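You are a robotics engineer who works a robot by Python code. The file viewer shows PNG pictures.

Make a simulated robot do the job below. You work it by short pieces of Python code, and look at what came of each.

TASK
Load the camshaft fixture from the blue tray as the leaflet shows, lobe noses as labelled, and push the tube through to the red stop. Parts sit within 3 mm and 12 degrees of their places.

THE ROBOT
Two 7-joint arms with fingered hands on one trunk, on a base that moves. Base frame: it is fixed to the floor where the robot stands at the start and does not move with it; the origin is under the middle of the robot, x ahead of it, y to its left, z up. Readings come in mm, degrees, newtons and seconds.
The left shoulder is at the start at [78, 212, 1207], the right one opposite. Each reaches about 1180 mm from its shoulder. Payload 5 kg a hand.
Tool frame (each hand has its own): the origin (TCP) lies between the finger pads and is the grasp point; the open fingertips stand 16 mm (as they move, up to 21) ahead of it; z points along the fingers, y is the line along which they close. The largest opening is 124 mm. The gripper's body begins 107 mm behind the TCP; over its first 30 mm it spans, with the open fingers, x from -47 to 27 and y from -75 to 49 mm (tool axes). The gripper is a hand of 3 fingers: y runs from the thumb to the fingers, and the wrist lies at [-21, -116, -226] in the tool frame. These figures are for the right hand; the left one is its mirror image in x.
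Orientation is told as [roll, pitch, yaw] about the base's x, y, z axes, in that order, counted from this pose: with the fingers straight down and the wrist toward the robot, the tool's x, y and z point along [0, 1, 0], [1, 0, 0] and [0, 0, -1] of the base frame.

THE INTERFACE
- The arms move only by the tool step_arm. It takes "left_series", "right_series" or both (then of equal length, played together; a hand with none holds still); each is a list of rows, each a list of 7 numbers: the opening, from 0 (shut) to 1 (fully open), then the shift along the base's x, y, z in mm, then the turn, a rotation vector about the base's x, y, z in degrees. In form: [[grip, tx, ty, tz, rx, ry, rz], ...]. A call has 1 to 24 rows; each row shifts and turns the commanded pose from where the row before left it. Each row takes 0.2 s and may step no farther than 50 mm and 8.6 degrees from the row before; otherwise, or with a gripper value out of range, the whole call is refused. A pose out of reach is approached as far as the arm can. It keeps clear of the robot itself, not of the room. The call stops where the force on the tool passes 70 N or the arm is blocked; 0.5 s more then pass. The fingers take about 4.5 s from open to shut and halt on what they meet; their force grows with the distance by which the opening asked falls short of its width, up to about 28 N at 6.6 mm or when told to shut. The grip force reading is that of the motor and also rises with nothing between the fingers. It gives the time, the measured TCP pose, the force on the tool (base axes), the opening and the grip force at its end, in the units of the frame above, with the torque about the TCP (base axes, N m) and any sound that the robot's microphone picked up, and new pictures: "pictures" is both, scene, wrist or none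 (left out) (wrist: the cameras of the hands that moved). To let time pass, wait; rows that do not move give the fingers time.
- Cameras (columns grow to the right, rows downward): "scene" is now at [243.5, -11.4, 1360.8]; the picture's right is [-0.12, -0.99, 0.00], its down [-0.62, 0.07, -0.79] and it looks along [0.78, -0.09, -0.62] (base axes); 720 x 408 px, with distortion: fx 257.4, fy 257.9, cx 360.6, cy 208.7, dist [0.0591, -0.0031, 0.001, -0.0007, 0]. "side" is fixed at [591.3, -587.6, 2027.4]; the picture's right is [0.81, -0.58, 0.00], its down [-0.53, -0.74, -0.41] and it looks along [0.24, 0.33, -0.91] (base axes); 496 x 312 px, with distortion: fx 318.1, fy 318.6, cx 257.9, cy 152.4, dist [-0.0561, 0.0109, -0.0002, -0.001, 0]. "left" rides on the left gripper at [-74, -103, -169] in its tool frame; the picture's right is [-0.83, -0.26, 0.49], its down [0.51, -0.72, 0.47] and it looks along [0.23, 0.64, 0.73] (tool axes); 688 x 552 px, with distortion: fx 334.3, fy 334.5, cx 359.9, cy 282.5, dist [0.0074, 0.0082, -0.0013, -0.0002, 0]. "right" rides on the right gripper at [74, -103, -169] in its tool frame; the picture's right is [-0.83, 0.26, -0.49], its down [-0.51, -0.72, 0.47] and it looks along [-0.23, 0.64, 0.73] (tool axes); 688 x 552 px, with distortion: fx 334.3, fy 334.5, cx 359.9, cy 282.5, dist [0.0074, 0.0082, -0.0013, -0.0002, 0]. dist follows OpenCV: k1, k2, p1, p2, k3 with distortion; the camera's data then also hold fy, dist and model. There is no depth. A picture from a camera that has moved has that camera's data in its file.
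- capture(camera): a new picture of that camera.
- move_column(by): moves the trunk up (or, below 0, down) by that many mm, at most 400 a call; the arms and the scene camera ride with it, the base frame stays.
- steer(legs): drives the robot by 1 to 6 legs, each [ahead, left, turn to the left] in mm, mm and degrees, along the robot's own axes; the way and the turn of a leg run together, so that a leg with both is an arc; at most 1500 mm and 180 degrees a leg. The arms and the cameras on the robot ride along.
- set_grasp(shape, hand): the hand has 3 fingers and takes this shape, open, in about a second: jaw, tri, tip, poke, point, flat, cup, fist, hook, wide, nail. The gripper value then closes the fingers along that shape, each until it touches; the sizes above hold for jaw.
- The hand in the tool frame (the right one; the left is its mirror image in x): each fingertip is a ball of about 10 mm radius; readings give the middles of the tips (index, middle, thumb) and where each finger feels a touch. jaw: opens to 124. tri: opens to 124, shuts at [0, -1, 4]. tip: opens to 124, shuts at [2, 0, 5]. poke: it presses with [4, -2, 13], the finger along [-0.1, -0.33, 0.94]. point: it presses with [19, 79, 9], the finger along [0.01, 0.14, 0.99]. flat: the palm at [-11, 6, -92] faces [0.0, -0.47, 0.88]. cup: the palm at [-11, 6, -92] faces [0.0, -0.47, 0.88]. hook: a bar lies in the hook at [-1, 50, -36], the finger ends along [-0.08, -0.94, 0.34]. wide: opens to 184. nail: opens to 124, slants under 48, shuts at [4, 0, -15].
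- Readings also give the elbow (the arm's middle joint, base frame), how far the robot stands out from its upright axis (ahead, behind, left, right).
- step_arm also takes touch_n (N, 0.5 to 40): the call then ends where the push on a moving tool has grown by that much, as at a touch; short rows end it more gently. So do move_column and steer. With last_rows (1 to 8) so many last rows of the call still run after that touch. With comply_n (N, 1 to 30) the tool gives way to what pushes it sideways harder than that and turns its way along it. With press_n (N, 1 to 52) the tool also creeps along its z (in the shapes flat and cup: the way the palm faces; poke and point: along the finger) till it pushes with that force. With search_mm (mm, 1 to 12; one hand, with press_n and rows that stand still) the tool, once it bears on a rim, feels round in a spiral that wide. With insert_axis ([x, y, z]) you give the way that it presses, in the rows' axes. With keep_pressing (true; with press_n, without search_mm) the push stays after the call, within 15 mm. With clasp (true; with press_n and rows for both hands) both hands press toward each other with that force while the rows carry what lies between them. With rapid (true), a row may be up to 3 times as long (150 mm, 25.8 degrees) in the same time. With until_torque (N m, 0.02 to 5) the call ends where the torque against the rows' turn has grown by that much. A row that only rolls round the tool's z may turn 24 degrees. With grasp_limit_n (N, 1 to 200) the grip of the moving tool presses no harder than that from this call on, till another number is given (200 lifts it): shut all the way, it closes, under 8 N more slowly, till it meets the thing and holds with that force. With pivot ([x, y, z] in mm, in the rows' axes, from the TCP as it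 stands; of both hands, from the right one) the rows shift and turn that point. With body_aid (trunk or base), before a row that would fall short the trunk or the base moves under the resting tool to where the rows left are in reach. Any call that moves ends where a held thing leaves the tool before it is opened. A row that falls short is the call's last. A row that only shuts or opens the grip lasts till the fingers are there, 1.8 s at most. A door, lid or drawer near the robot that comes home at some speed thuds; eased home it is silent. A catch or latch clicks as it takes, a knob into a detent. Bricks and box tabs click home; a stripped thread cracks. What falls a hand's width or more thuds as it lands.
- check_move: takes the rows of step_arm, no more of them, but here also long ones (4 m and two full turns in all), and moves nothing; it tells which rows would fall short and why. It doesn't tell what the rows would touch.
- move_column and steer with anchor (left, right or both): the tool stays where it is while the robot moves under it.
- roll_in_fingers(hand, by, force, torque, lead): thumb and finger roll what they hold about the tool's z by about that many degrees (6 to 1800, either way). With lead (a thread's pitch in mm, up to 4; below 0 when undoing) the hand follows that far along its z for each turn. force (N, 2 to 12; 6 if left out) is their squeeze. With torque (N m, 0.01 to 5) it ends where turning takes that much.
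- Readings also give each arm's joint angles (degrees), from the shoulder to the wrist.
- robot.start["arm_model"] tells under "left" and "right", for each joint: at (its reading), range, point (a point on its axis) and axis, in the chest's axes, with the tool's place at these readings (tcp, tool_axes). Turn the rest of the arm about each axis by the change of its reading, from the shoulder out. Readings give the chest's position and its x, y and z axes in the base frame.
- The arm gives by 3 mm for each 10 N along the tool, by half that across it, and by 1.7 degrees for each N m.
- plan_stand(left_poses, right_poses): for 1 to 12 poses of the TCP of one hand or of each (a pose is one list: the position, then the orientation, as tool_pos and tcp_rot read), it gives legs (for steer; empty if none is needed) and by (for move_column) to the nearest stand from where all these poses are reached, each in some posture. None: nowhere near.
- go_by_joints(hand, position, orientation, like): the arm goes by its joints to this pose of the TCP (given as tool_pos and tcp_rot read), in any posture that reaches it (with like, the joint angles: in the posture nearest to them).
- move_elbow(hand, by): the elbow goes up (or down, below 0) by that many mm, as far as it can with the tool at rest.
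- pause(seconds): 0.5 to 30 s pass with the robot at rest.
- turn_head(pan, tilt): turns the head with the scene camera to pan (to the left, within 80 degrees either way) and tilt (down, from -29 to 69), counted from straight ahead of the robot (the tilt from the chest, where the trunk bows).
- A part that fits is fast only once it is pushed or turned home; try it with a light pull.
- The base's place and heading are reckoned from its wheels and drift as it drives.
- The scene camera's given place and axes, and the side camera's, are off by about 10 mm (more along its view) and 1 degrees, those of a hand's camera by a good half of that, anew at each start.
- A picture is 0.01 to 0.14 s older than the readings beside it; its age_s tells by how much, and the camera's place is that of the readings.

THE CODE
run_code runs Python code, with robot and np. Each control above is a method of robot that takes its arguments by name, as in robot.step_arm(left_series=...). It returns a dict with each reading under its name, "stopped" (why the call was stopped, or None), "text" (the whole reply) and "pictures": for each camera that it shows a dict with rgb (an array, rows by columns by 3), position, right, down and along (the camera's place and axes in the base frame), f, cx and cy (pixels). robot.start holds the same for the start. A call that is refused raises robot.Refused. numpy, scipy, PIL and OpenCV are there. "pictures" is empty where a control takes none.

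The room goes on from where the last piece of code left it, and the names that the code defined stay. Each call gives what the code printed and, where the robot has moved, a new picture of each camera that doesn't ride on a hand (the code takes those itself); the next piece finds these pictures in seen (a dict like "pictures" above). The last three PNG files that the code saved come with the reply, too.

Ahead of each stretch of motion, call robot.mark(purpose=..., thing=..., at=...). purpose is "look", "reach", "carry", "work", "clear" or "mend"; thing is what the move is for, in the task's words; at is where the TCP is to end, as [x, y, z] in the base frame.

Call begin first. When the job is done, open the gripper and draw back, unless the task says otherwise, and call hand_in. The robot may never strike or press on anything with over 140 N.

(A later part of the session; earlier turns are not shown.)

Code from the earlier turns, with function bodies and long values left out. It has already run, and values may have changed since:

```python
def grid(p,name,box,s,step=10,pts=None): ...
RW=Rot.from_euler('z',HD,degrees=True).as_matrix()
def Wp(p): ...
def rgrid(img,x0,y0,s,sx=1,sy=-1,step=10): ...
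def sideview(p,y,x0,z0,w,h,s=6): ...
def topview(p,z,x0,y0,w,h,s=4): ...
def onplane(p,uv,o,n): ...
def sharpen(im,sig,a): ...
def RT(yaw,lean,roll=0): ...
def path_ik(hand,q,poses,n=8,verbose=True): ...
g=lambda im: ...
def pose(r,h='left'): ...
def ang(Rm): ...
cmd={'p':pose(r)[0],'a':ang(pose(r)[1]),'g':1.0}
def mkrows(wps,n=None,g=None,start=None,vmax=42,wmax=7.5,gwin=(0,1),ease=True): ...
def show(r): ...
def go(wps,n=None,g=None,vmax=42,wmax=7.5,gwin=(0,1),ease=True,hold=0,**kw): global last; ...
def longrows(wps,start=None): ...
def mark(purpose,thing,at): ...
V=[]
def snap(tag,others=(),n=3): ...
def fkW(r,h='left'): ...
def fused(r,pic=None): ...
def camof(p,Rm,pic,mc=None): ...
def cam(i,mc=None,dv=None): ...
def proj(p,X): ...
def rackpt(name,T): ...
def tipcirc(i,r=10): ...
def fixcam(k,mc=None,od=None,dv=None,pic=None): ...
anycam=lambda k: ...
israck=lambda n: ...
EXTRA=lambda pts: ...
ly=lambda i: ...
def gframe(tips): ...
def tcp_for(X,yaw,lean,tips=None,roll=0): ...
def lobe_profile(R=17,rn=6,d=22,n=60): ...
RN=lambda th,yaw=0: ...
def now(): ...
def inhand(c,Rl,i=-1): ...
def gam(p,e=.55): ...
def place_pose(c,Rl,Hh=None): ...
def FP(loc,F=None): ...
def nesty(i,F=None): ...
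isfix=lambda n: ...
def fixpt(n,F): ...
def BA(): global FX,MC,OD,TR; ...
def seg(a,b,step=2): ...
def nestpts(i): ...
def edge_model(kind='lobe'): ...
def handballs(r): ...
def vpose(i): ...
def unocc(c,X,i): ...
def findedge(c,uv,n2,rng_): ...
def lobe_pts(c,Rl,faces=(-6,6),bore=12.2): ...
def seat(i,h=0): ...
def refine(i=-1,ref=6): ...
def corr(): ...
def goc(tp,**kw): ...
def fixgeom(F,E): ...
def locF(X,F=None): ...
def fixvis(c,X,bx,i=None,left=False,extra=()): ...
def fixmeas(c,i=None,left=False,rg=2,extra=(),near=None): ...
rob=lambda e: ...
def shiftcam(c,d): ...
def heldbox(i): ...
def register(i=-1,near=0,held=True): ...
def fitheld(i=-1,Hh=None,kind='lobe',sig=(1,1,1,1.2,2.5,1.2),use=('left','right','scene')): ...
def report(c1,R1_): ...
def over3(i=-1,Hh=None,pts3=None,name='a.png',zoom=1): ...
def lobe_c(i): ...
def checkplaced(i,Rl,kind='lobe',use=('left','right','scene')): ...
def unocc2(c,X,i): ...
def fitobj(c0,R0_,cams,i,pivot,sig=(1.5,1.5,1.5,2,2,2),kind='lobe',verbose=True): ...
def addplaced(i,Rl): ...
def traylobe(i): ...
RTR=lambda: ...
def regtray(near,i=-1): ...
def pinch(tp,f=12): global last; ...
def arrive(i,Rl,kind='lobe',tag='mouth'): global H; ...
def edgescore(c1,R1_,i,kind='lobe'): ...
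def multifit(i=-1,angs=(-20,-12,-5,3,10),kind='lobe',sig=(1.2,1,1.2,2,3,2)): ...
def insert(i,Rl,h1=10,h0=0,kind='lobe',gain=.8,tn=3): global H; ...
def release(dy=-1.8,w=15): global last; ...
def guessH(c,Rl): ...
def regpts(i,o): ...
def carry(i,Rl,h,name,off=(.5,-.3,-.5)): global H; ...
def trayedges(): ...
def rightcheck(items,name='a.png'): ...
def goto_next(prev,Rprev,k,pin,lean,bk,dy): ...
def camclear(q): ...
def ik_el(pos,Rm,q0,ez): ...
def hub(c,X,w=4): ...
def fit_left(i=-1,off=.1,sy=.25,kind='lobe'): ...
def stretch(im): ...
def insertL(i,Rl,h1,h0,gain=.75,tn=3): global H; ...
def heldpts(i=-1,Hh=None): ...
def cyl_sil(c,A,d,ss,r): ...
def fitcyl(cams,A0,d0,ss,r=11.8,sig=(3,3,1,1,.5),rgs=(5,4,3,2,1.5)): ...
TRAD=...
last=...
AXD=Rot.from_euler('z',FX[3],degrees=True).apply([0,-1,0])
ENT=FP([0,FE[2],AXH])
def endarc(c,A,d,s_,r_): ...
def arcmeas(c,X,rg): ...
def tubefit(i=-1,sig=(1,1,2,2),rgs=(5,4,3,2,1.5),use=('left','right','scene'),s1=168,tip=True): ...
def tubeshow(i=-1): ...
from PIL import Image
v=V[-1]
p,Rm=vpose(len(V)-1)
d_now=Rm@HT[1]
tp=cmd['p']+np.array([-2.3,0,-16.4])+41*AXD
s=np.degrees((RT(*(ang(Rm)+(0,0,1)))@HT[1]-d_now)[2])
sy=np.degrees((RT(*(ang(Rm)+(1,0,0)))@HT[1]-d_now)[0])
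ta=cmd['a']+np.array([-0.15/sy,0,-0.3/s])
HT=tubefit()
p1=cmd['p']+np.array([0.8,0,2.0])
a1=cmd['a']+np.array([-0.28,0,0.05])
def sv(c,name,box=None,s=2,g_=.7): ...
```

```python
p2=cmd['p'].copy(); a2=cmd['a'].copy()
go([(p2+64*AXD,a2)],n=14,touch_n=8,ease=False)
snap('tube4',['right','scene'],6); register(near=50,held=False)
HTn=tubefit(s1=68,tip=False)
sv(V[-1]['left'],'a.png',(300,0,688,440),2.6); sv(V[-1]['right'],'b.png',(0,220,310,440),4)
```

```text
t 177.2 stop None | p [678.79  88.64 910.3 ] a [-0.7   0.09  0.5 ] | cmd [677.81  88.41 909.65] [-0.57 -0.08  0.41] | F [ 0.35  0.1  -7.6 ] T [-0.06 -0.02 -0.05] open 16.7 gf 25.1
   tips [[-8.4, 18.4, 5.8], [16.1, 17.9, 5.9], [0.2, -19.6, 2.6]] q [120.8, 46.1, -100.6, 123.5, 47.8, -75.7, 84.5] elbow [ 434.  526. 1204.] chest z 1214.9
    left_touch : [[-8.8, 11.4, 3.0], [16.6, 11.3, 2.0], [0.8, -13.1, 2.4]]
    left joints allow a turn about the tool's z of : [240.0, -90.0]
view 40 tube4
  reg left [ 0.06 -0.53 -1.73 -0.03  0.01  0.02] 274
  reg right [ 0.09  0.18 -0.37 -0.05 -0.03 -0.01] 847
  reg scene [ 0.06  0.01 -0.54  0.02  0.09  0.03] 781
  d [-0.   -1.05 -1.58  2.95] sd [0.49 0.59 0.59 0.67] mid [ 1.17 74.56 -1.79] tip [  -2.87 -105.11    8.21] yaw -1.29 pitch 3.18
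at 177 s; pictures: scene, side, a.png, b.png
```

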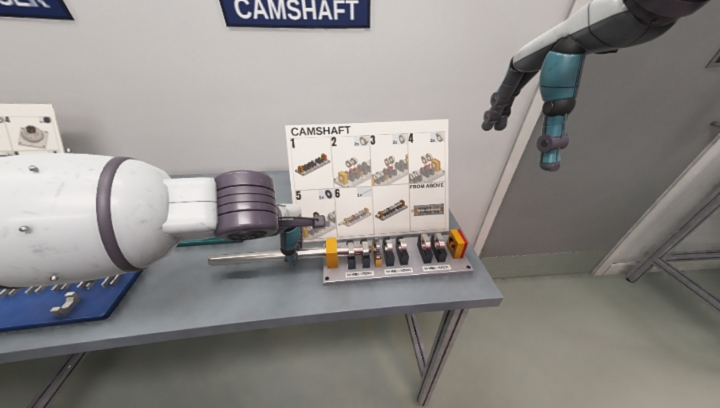

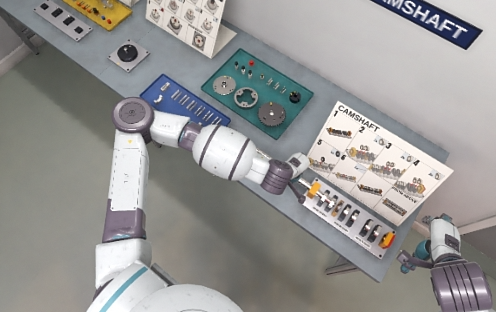

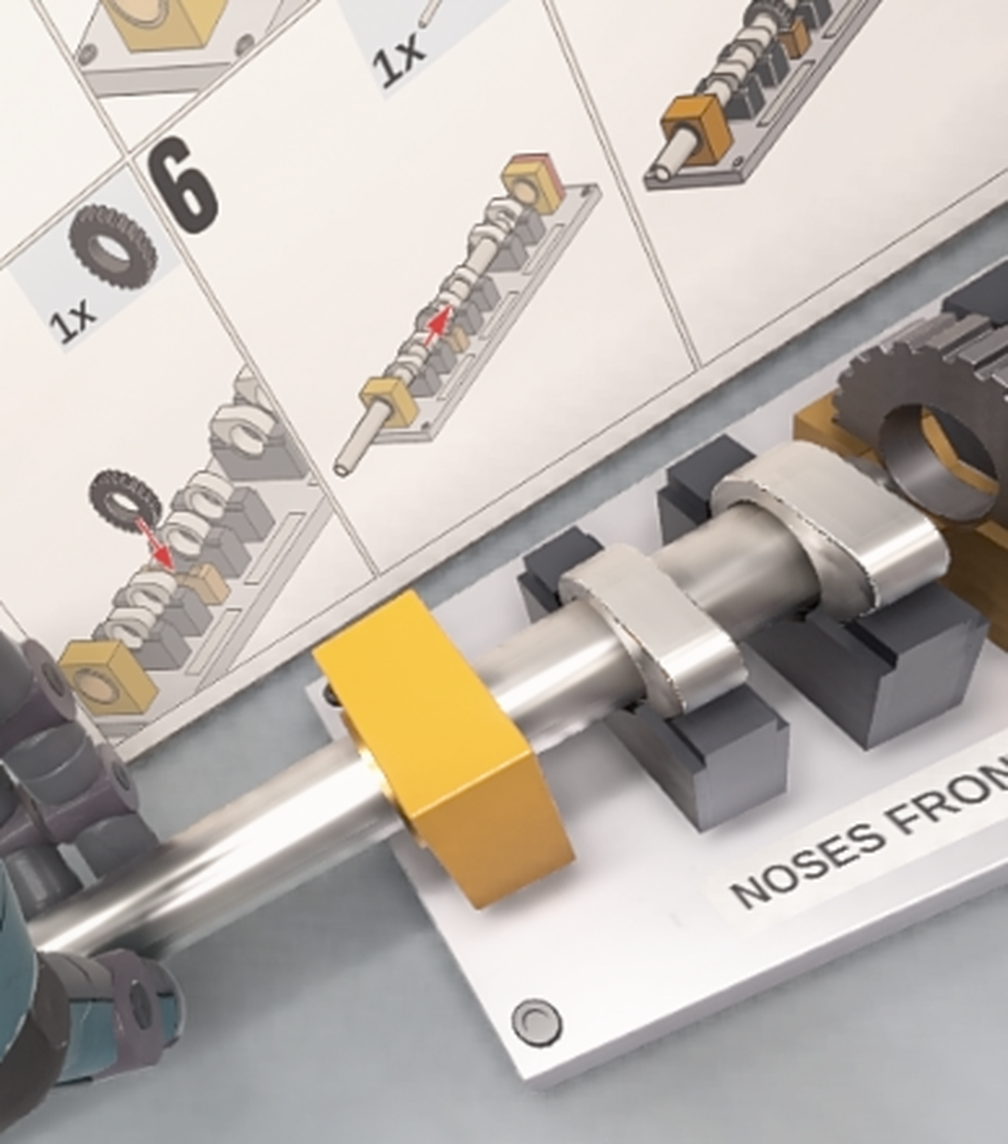

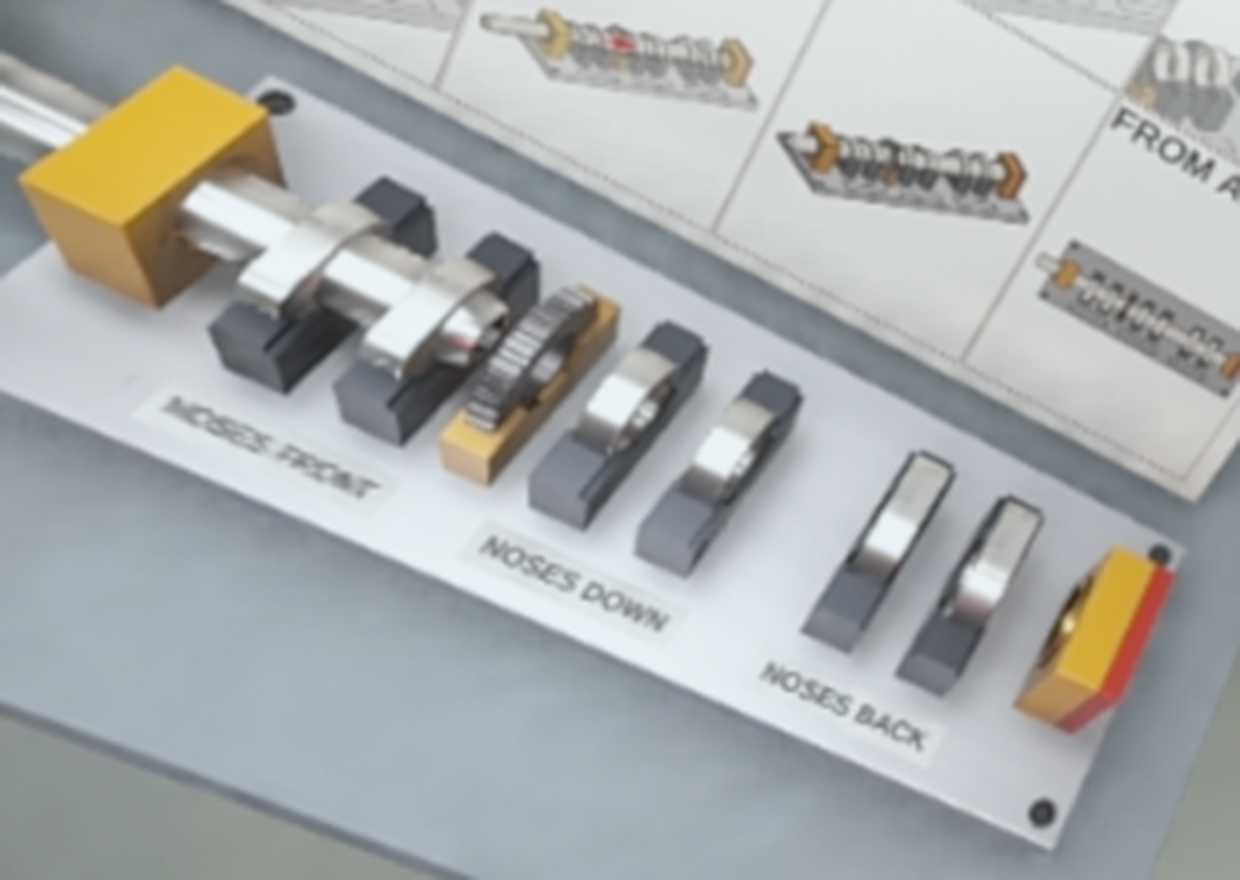

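```python
p3=cmd['p'].copy(); a3=cmd['a'].copy()
go([(p3+45*AXD+np.array([0,0,-0.5]),a3)],n=10,touch_n=8,ease=False)
snap('tube5',['right','scene'],6); register(near=50,held=False)
sv(V[-1]['left'],'a.png',(280,60,688,460),3); sv(V[-1]['right'],'b.png',(0,200,310,440),4); sv(V[-1]['scene'],'c.png',(200,190,490,300),5)
print(vpose(len(V)-1)[0])
```

```text
t 179.7 stop None | p [677.19  41.79 909.7 ] a [-0.6   0.09  0.5 ] | cmd [677.44  43.41 909.15] [-0.57 -0.08  0.41] | F [ 0.52 -1.32 -9.7 ] T [-0.   -0.01  0.03] open 16.0 gf 24.6
   tips [[-8.4, 18.4, 5.8], [16.1, 17.9, 5.9], [0.2, -19.6, 2.6]] q [120.9, 40.4, -100.7, 122.0, 48.0, -78.1, 88.1] elbow [ 463.  487. 1203.] chest z 1214.6
    left_touch : [[-7.8, 10.6, 3.8], [16.0, 11.8, 3.5], [1.1, -12.5, 2.7]]
    left joints allow a turn about the tool's z of : [240.0, -90.0]
view 41 tube5
  reg left [ 0.    0.32 -1.01  0.01  0.01  0.04] 407
  reg right [ 0.14  0.21 -0.8  -0.06 -0.01 -0.03] 838
  reg scene [ 0.05  0.02 -0.55  0.02  0.1   0.03] 766
[677.79  42.76 908.79]
at 180 s; pictures: scene, side, a.png, b.png, c.png
```

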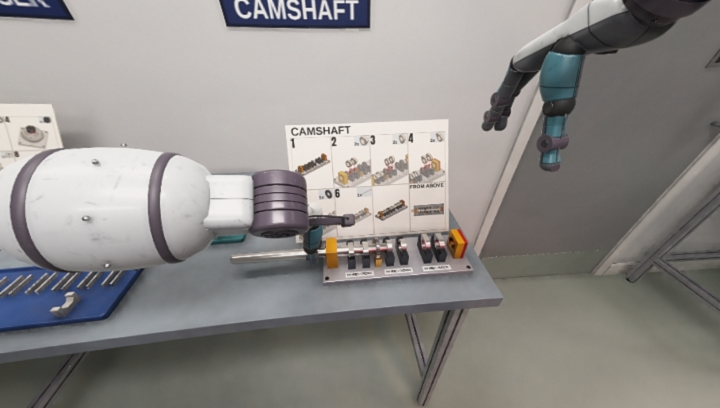

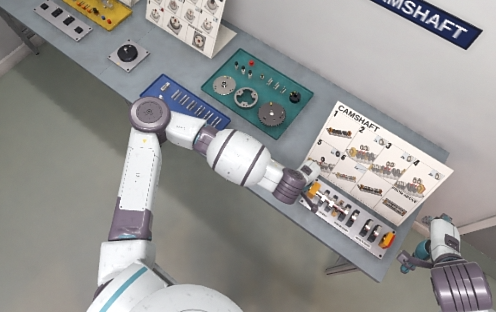

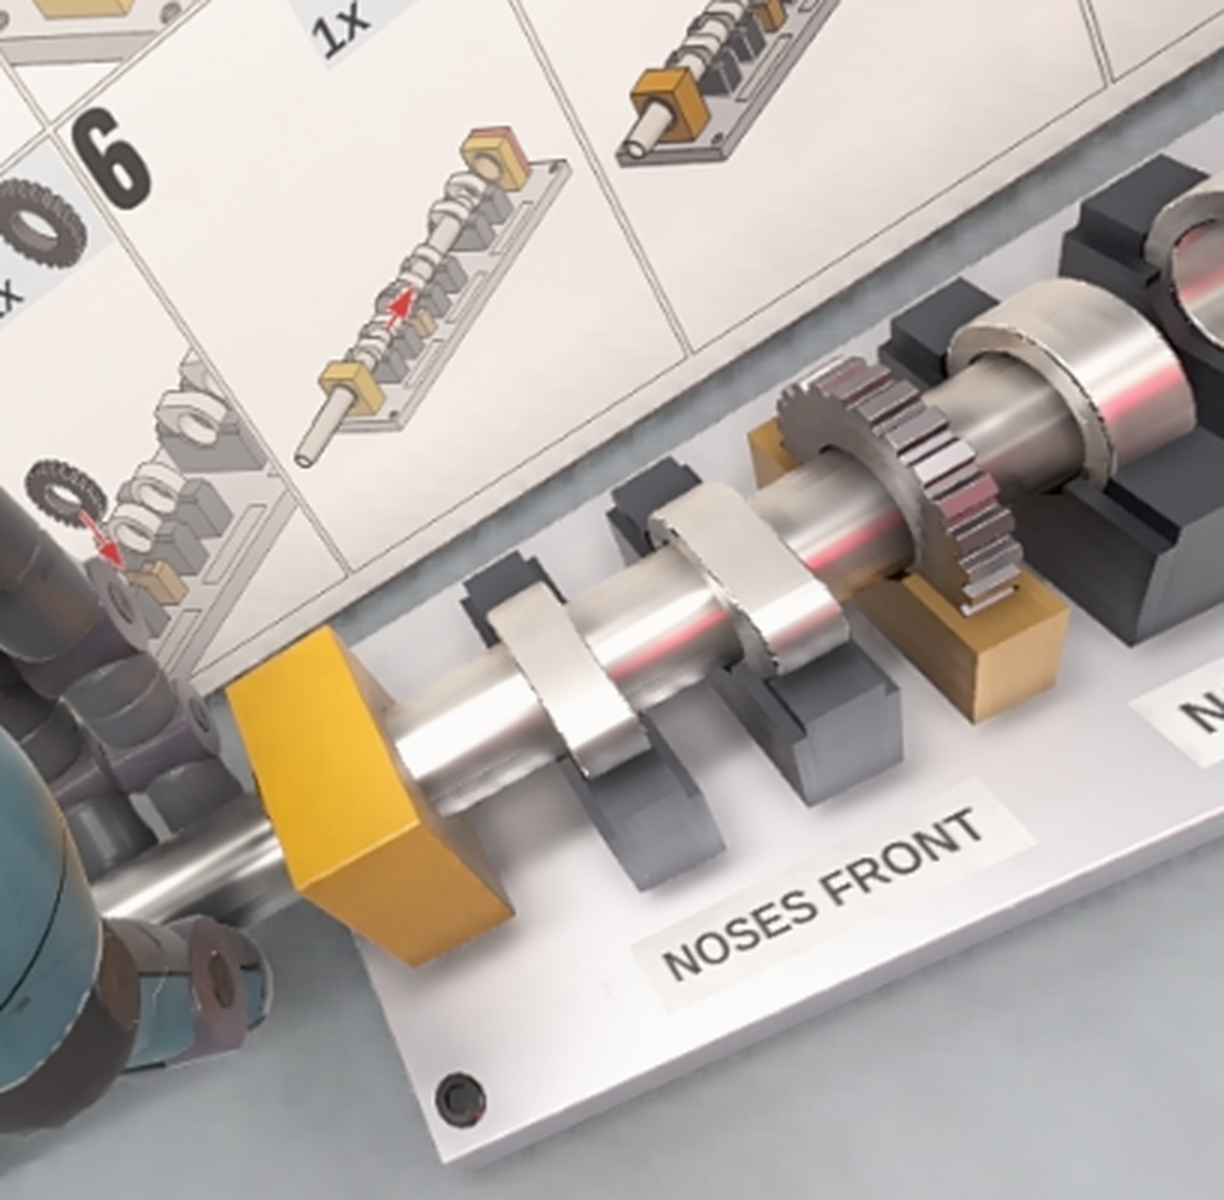

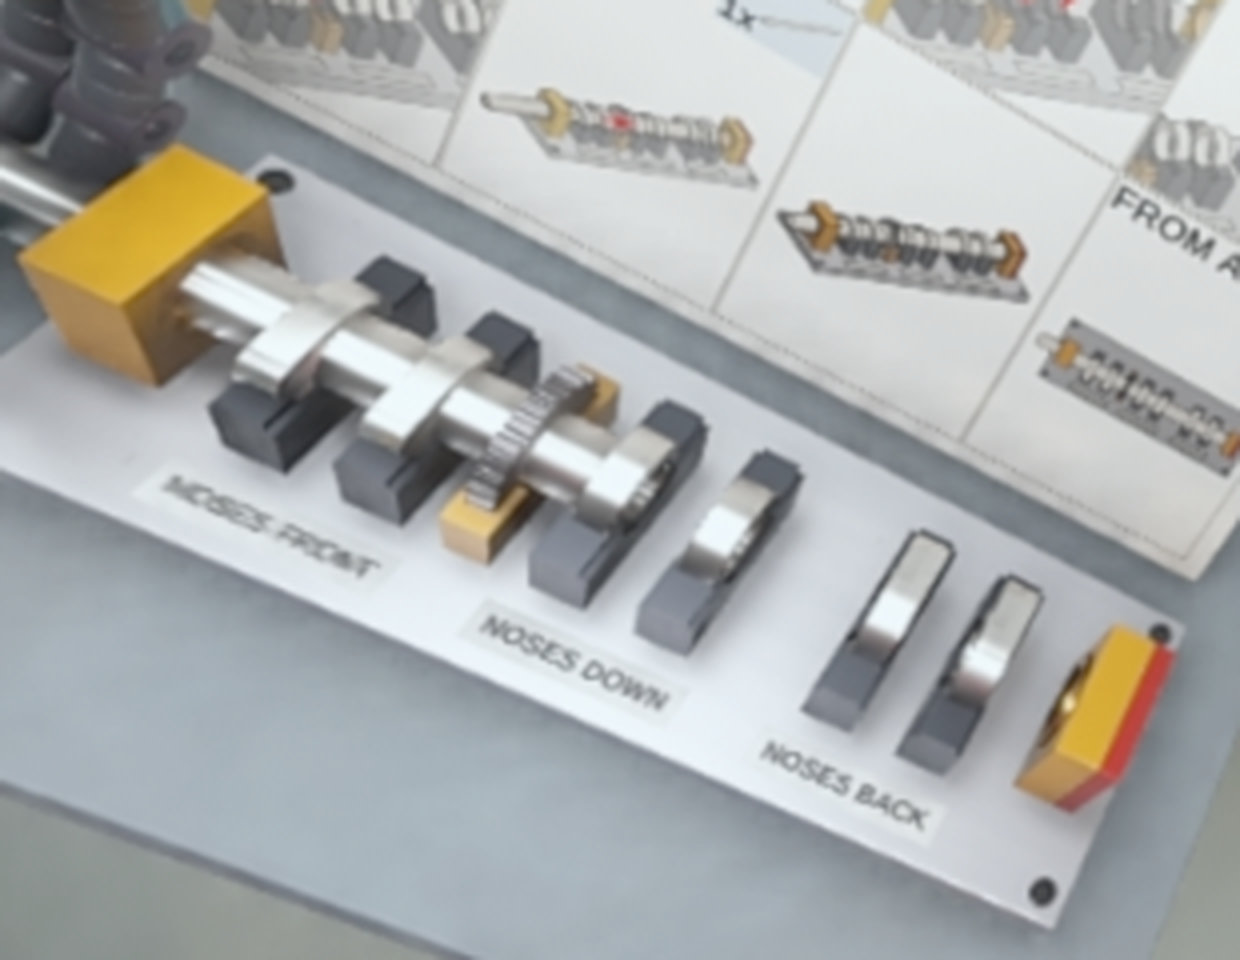

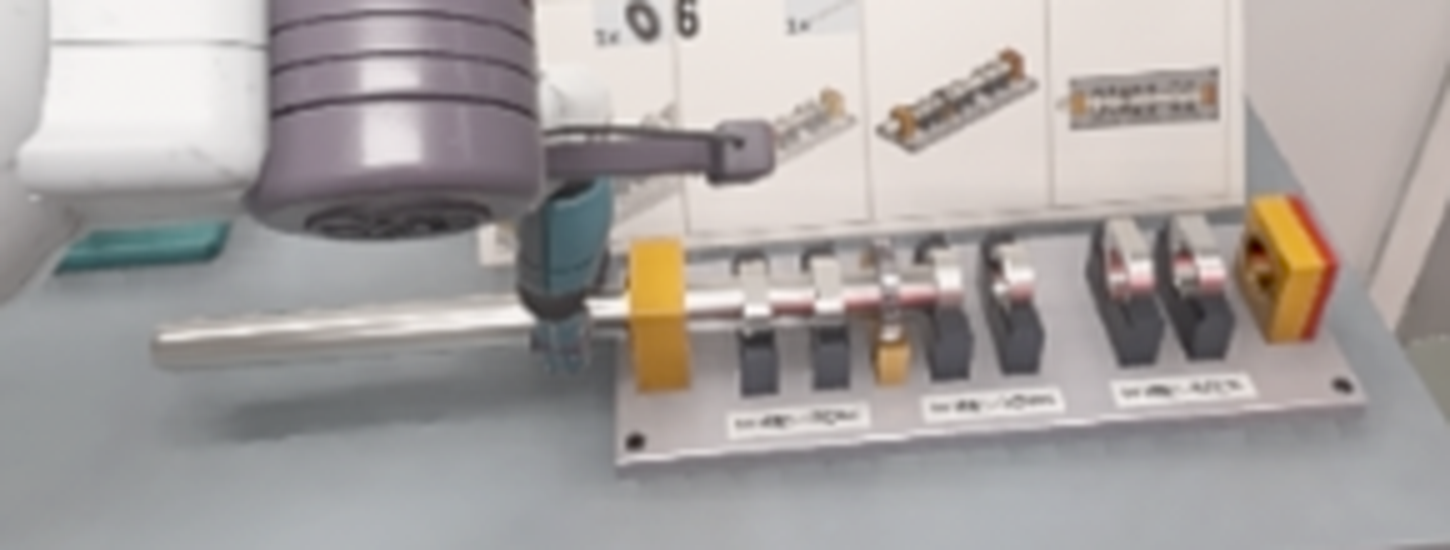

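```python
def axis_at(Y): return ENT+AXD*(Y-ENT[1])/AXD[1]
aP=np.array([-0.47,0,0.])
def pushpose(Y): 
    a=axis_at(Y); return np.array([a[0]-9.5,Y,a[2]+2.5])
P0=pushpose(252); print(P0,pushpose(69))
wps=[(np.array([677.3,60,934.]),aP),(np.array([674.5,115,946.]),aP),(np.array([670.5,222,944.]),aP),(np.array([669.7,251,931.]),aP),(P0,aP)]
print(robot.check_move(left_series=longrows(wps+[(pushpose(160),aP),(pushpose(62),aP)]))['text'])
c0=dict(cmd); cmd['g']=.33; cmd['p']=cmd['p']+[0,0,-2.5]
rows,end=mkrows(wps,14,0.0,None,42,7.5,(0.3,0.6),True); cmd.update(c0)
print(np.c_[np.array(rows)[:,0],c0['p']+[0,0,-2.5]+np.cumsum(np.array(rows)[:,1:4],0)@RW])
# tube's end from the scene camera
C=V[-1]['cams']; th=np.linspace(0,6.28,16)
e=axis_at(223.1); ring=e+np.c_[9.3*np.cos(th),0*th,9.3*np.sin(th)]
grid(gam(C['scene'],.7),'a.png',(215,235,335,280),12,10,pts=proj(C['scene'],np.vstack([ring,cyl_sil(C['scene'],axis_at(43),AXD,np.arange(-170,0,10.),TRAD)])))
```

```text
[669.64 252.   908.25] [668.15  69.   908.25]
every row is in reach
left fingertips at the last pose, as now bent (base frame): [[960.0, -395.0, 903.0], [952.0, -372.0, 903.0], [921.0, -398.0, 905.0]]
[[  0.33 677.43  46.1  914.05]
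 [  0.33 677.37  53.43 927.8 ]
 [  0.33 677.08  67.68 937.47]
 [  0.33 675.99  87.99 943.13]
 [  0.27 674.73 110.15 945.89]
 [  0.19 673.82 130.86 945.97]
 [  0.11 672.97 151.85 945.81]
 [  0.03 672.16 172.93 945.5 ]
 [  0.   671.42 193.79 945.02]
 [  0.   670.75 214.12 944.33]
 [  0.   670.11 236.02 941.13]
 [  0.   669.69 251.11 930.11]
 [  0.   669.64 251.9  916.49]
 [  0.   669.64 252.   908.25]]
at 180 s; pictures: scene, side, a.png
```

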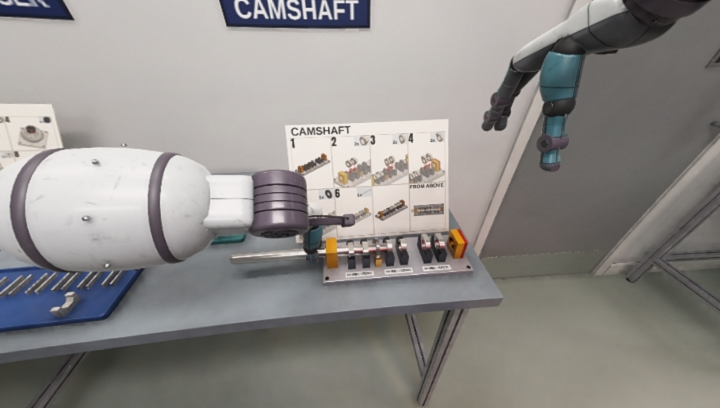

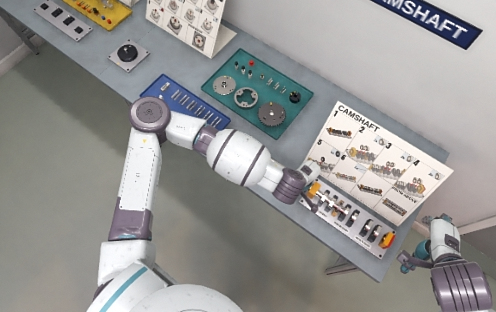

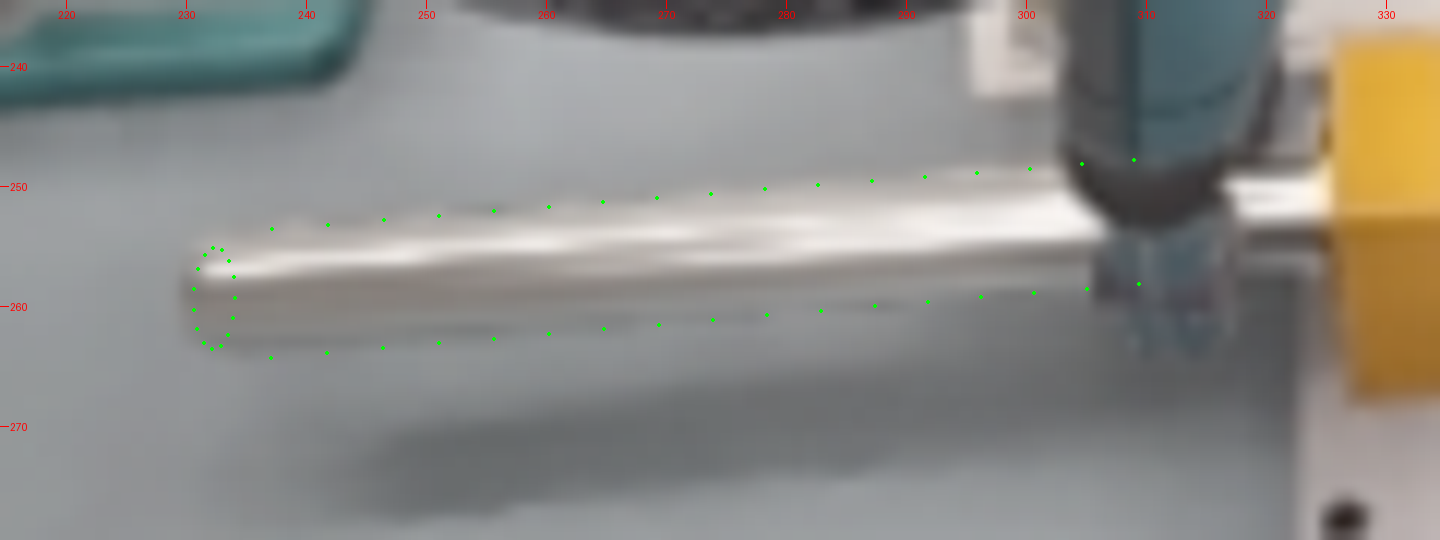

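```python
P0=pushpose(254)
mark('clear','tube',np.array([677.3,60,934.]))
rows=[[0.0,0,0,-2.5,0,0,0],[0.33,0,0,0,0,0,0]]
last=robot.step_arm(left_series=rows); cmd['p']=cmd['p']+[0,0,-2.5]; cmd['g']=.33; show(last)
if last['left_opening']>33 and not last['stopped']:
    mark('reach','tube',P0)
    wps=[(np.array([677.3,60,934.]),aP),(np.array([674.5,115,946.]),aP),(np.array([670.5,225,945.]),aP),(np.array([669.7,254,932.]),aP),(P0,aP)]
    go(wps,n=14,g=0.0,gwin=(0.25,0.55))
snap('tube6',['right','scene'],6); register(near=50,held=False)
C=V[-1]['cams']
grid(gam(C['left'],.7),'a.png',(260,240,500,440),5,20,pts=proj(C['left'],np.vstack([ring,cyl_sil(C['left'],axis_at(43),AXD,np.arange(-170,0,10.),TRAD)])))
sv(V[-1]['right'],'b.png',(0,200,310,440),4); sv(V[-1]['scene'],'c.png',(160,190,490,300),4.4)
print(vpose(len(V)-1)[0])
```

```text
t 181.4 stop None | p [677.49  43.37 906.8 ] a [-0.6  -0.01  0.5 ] | cmd [677.44  43.41 906.65] [-0.57 -0.08  0.41] | F [ 0.66  0.1  -1.1 ] T [-0.03 -0.02  0.03] open 40.7 gf 0.0
   tips [[-7.4, 31.2, 5.5], [16.9, 30.8, 4.8], [0.3, -30.8, 4.3]] q [120.6, 40.4, -100.7, 122.0, 47.7, -78.0, 88.2] elbow [ 465.  492. 1205.] chest z 1215.5
    left joints allow a turn about the tool's z of : [240.0, -90.0]
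t 185.3 stop None | p [671.53 252.82 907.6 ] a [-0.6  0.  -0. ] | cmd [669.65 254.   908.25] [-0.47  0.    0.  ] | F [ 0.45 -0.25  0.  ] T [-0.03 -0.01  0.  ] open 0.3 gf 2.7
   tips [[-9.8, 6.2, 5.1], [16.1, 4.2, 3.7], [-0.1, -8.8, 2.2]] q [121.9, 66.4, -102.2, 125.2, 50.0, -64.3, 69.2] elbow [ 301.  632. 1203.] chest z 1213.8
    left joints allow a turn about the tool's z of : [220.0, -110.0]
view 42 tube6
  reg left [-0.77 -0.48 -0.3   0.02  0.02 -0.08] 7
  reg right [-0.23  0.08 -0.06 -0.02 -0.02 -0.  ] 831
  reg scene [-0.02  0.03 -0.73  0.03  0.14  0.03] 791
[670.75 252.52 908.26]
at 185 s; pictures: scene, side, a.png, b.png, c.png
```

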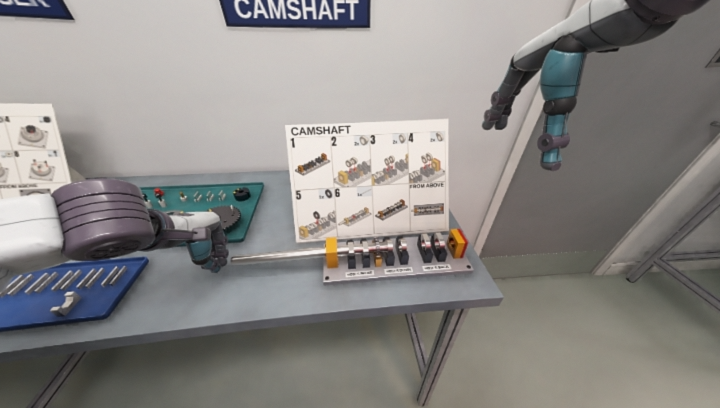

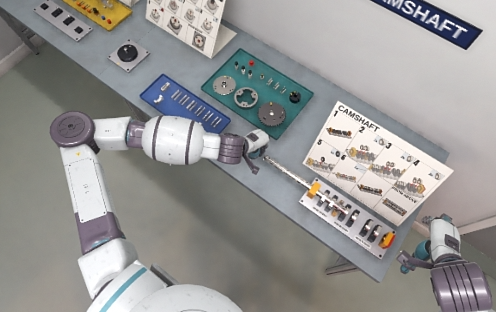

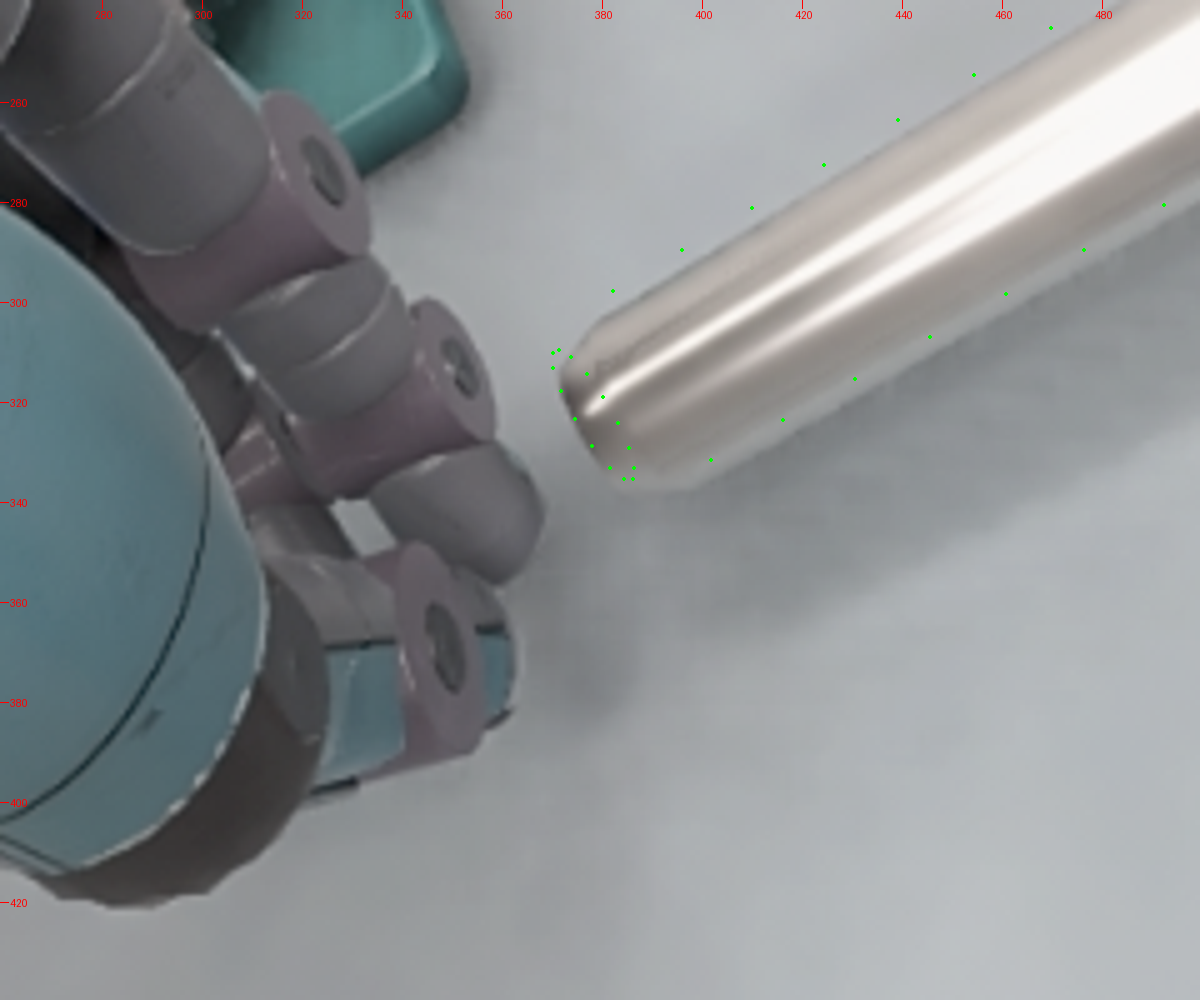

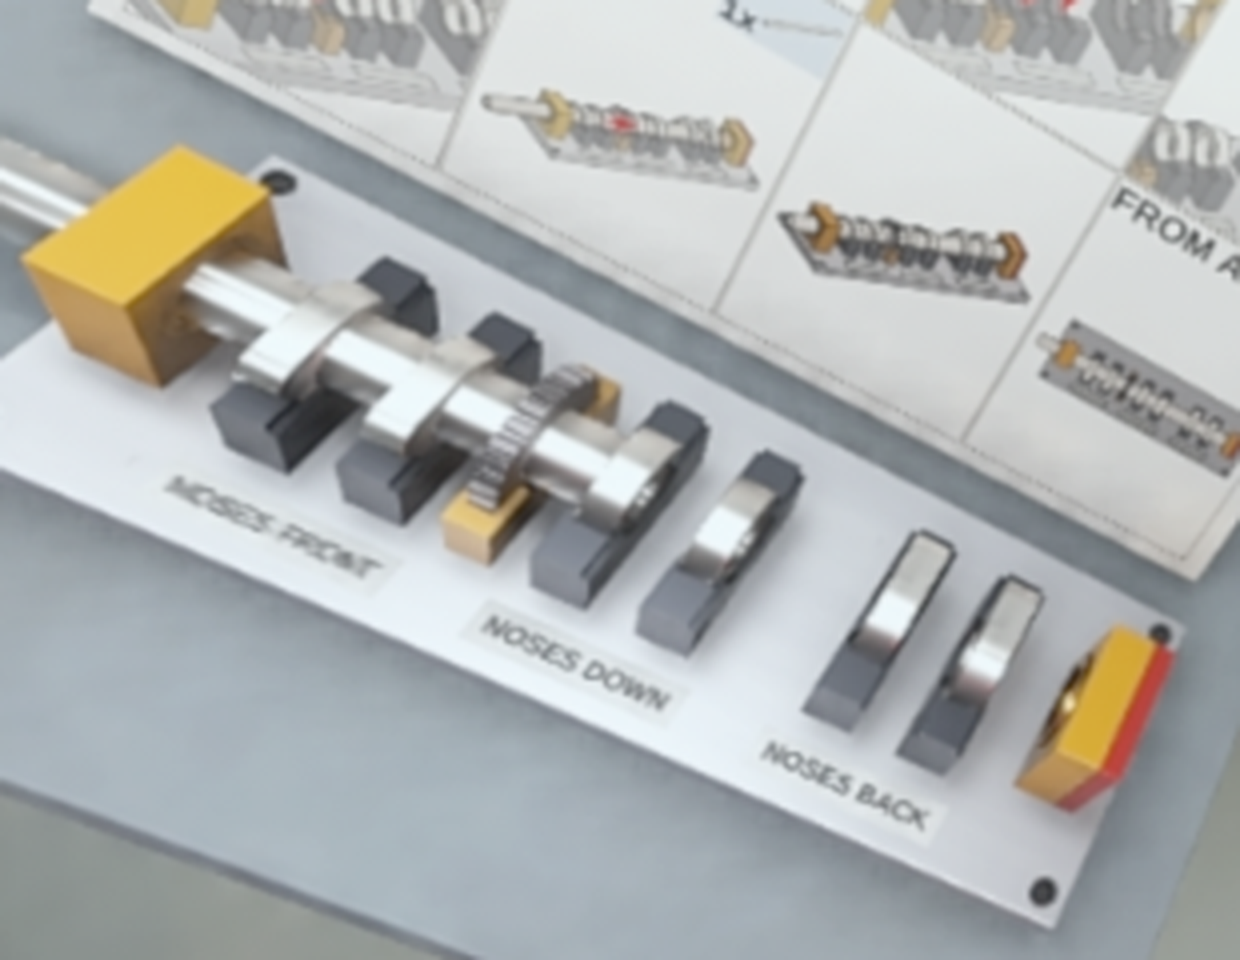

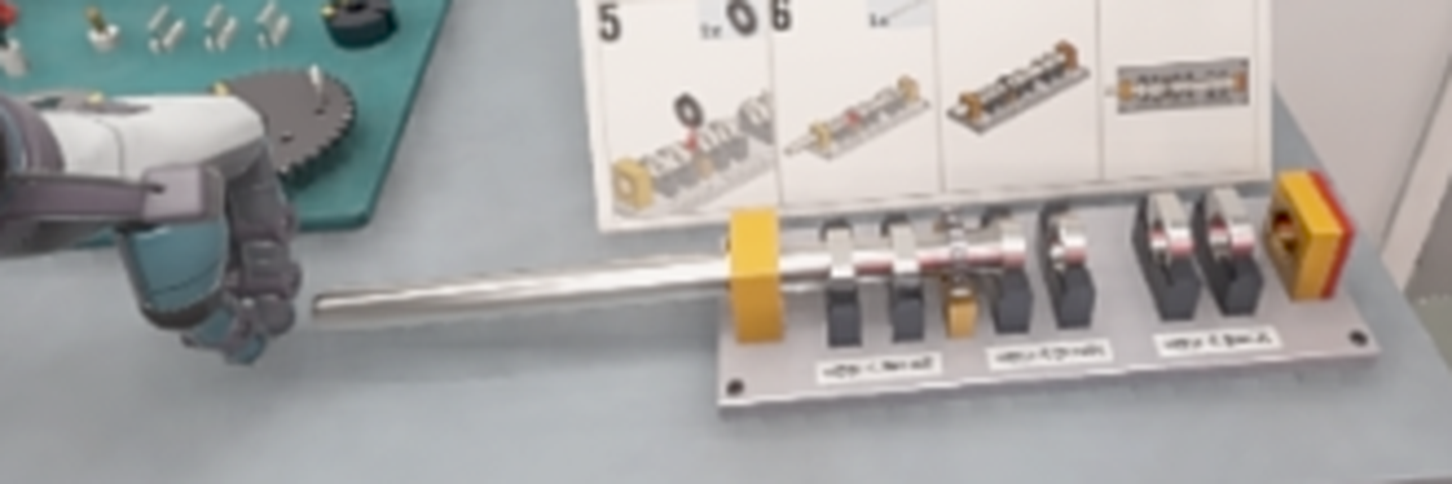

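```python
def pushpose(Y): 
    a=axis_at(Y); return np.array([a[0]-8.3,Y,a[2]+2.5])
mark('work','tube',pushpose(69))
go([(pushpose(244),aP),(pushpose(175),aP)],n=16,touch_n=12,ease=False)
snap('tube7',['right','scene'],6); register(near=50,held=False)
sv(V[-1]['left'],'a.png',(280,60,688,460),3); sv(V[-1]['right'],'b.png',(0,200,310,440),4); sv(V[-1]['scene'],'c.png',(200,190,490,300),5)
print(vpose(len(V)-1)[0])
```

```text
t 189.0 stop None | p [669.77 174.72 907.7 ] a [-0.5  0.1  0. ] | cmd [670.21 175.   908.25] [-0.47  0.    0.  ] | F [0.08 1.55 0.3 ] T [-0.03 -0.03  0.03] open 0.3 gf 3.0
   tips [[-8.0, 6.1, 5.2], [15.7, 4.7, 4.9], [-0.1, -8.8, 2.2]] q [121.3, 57.4, -101.9, 125.9, 47.9, -69.8, 77.9] elbow [ 362.  590. 1205.] chest z 1215.2
    left joints allow a turn about the tool's z of : [230.0, -100.0]
view 43 tube7
  reg left [ 1.29 -1.22  0.04  0.01  0.05 -0.02] 118
  reg right [-0.28  0.19 -0.12 -0.03 -0.02  0.01] 823
  reg scene [-0.1   0.1  -0.25  0.02  0.07  0.02] 769
[671.26 174.31 908.15]
at 189 s; pictures: scene, side, a.png, b.png, c.png
```

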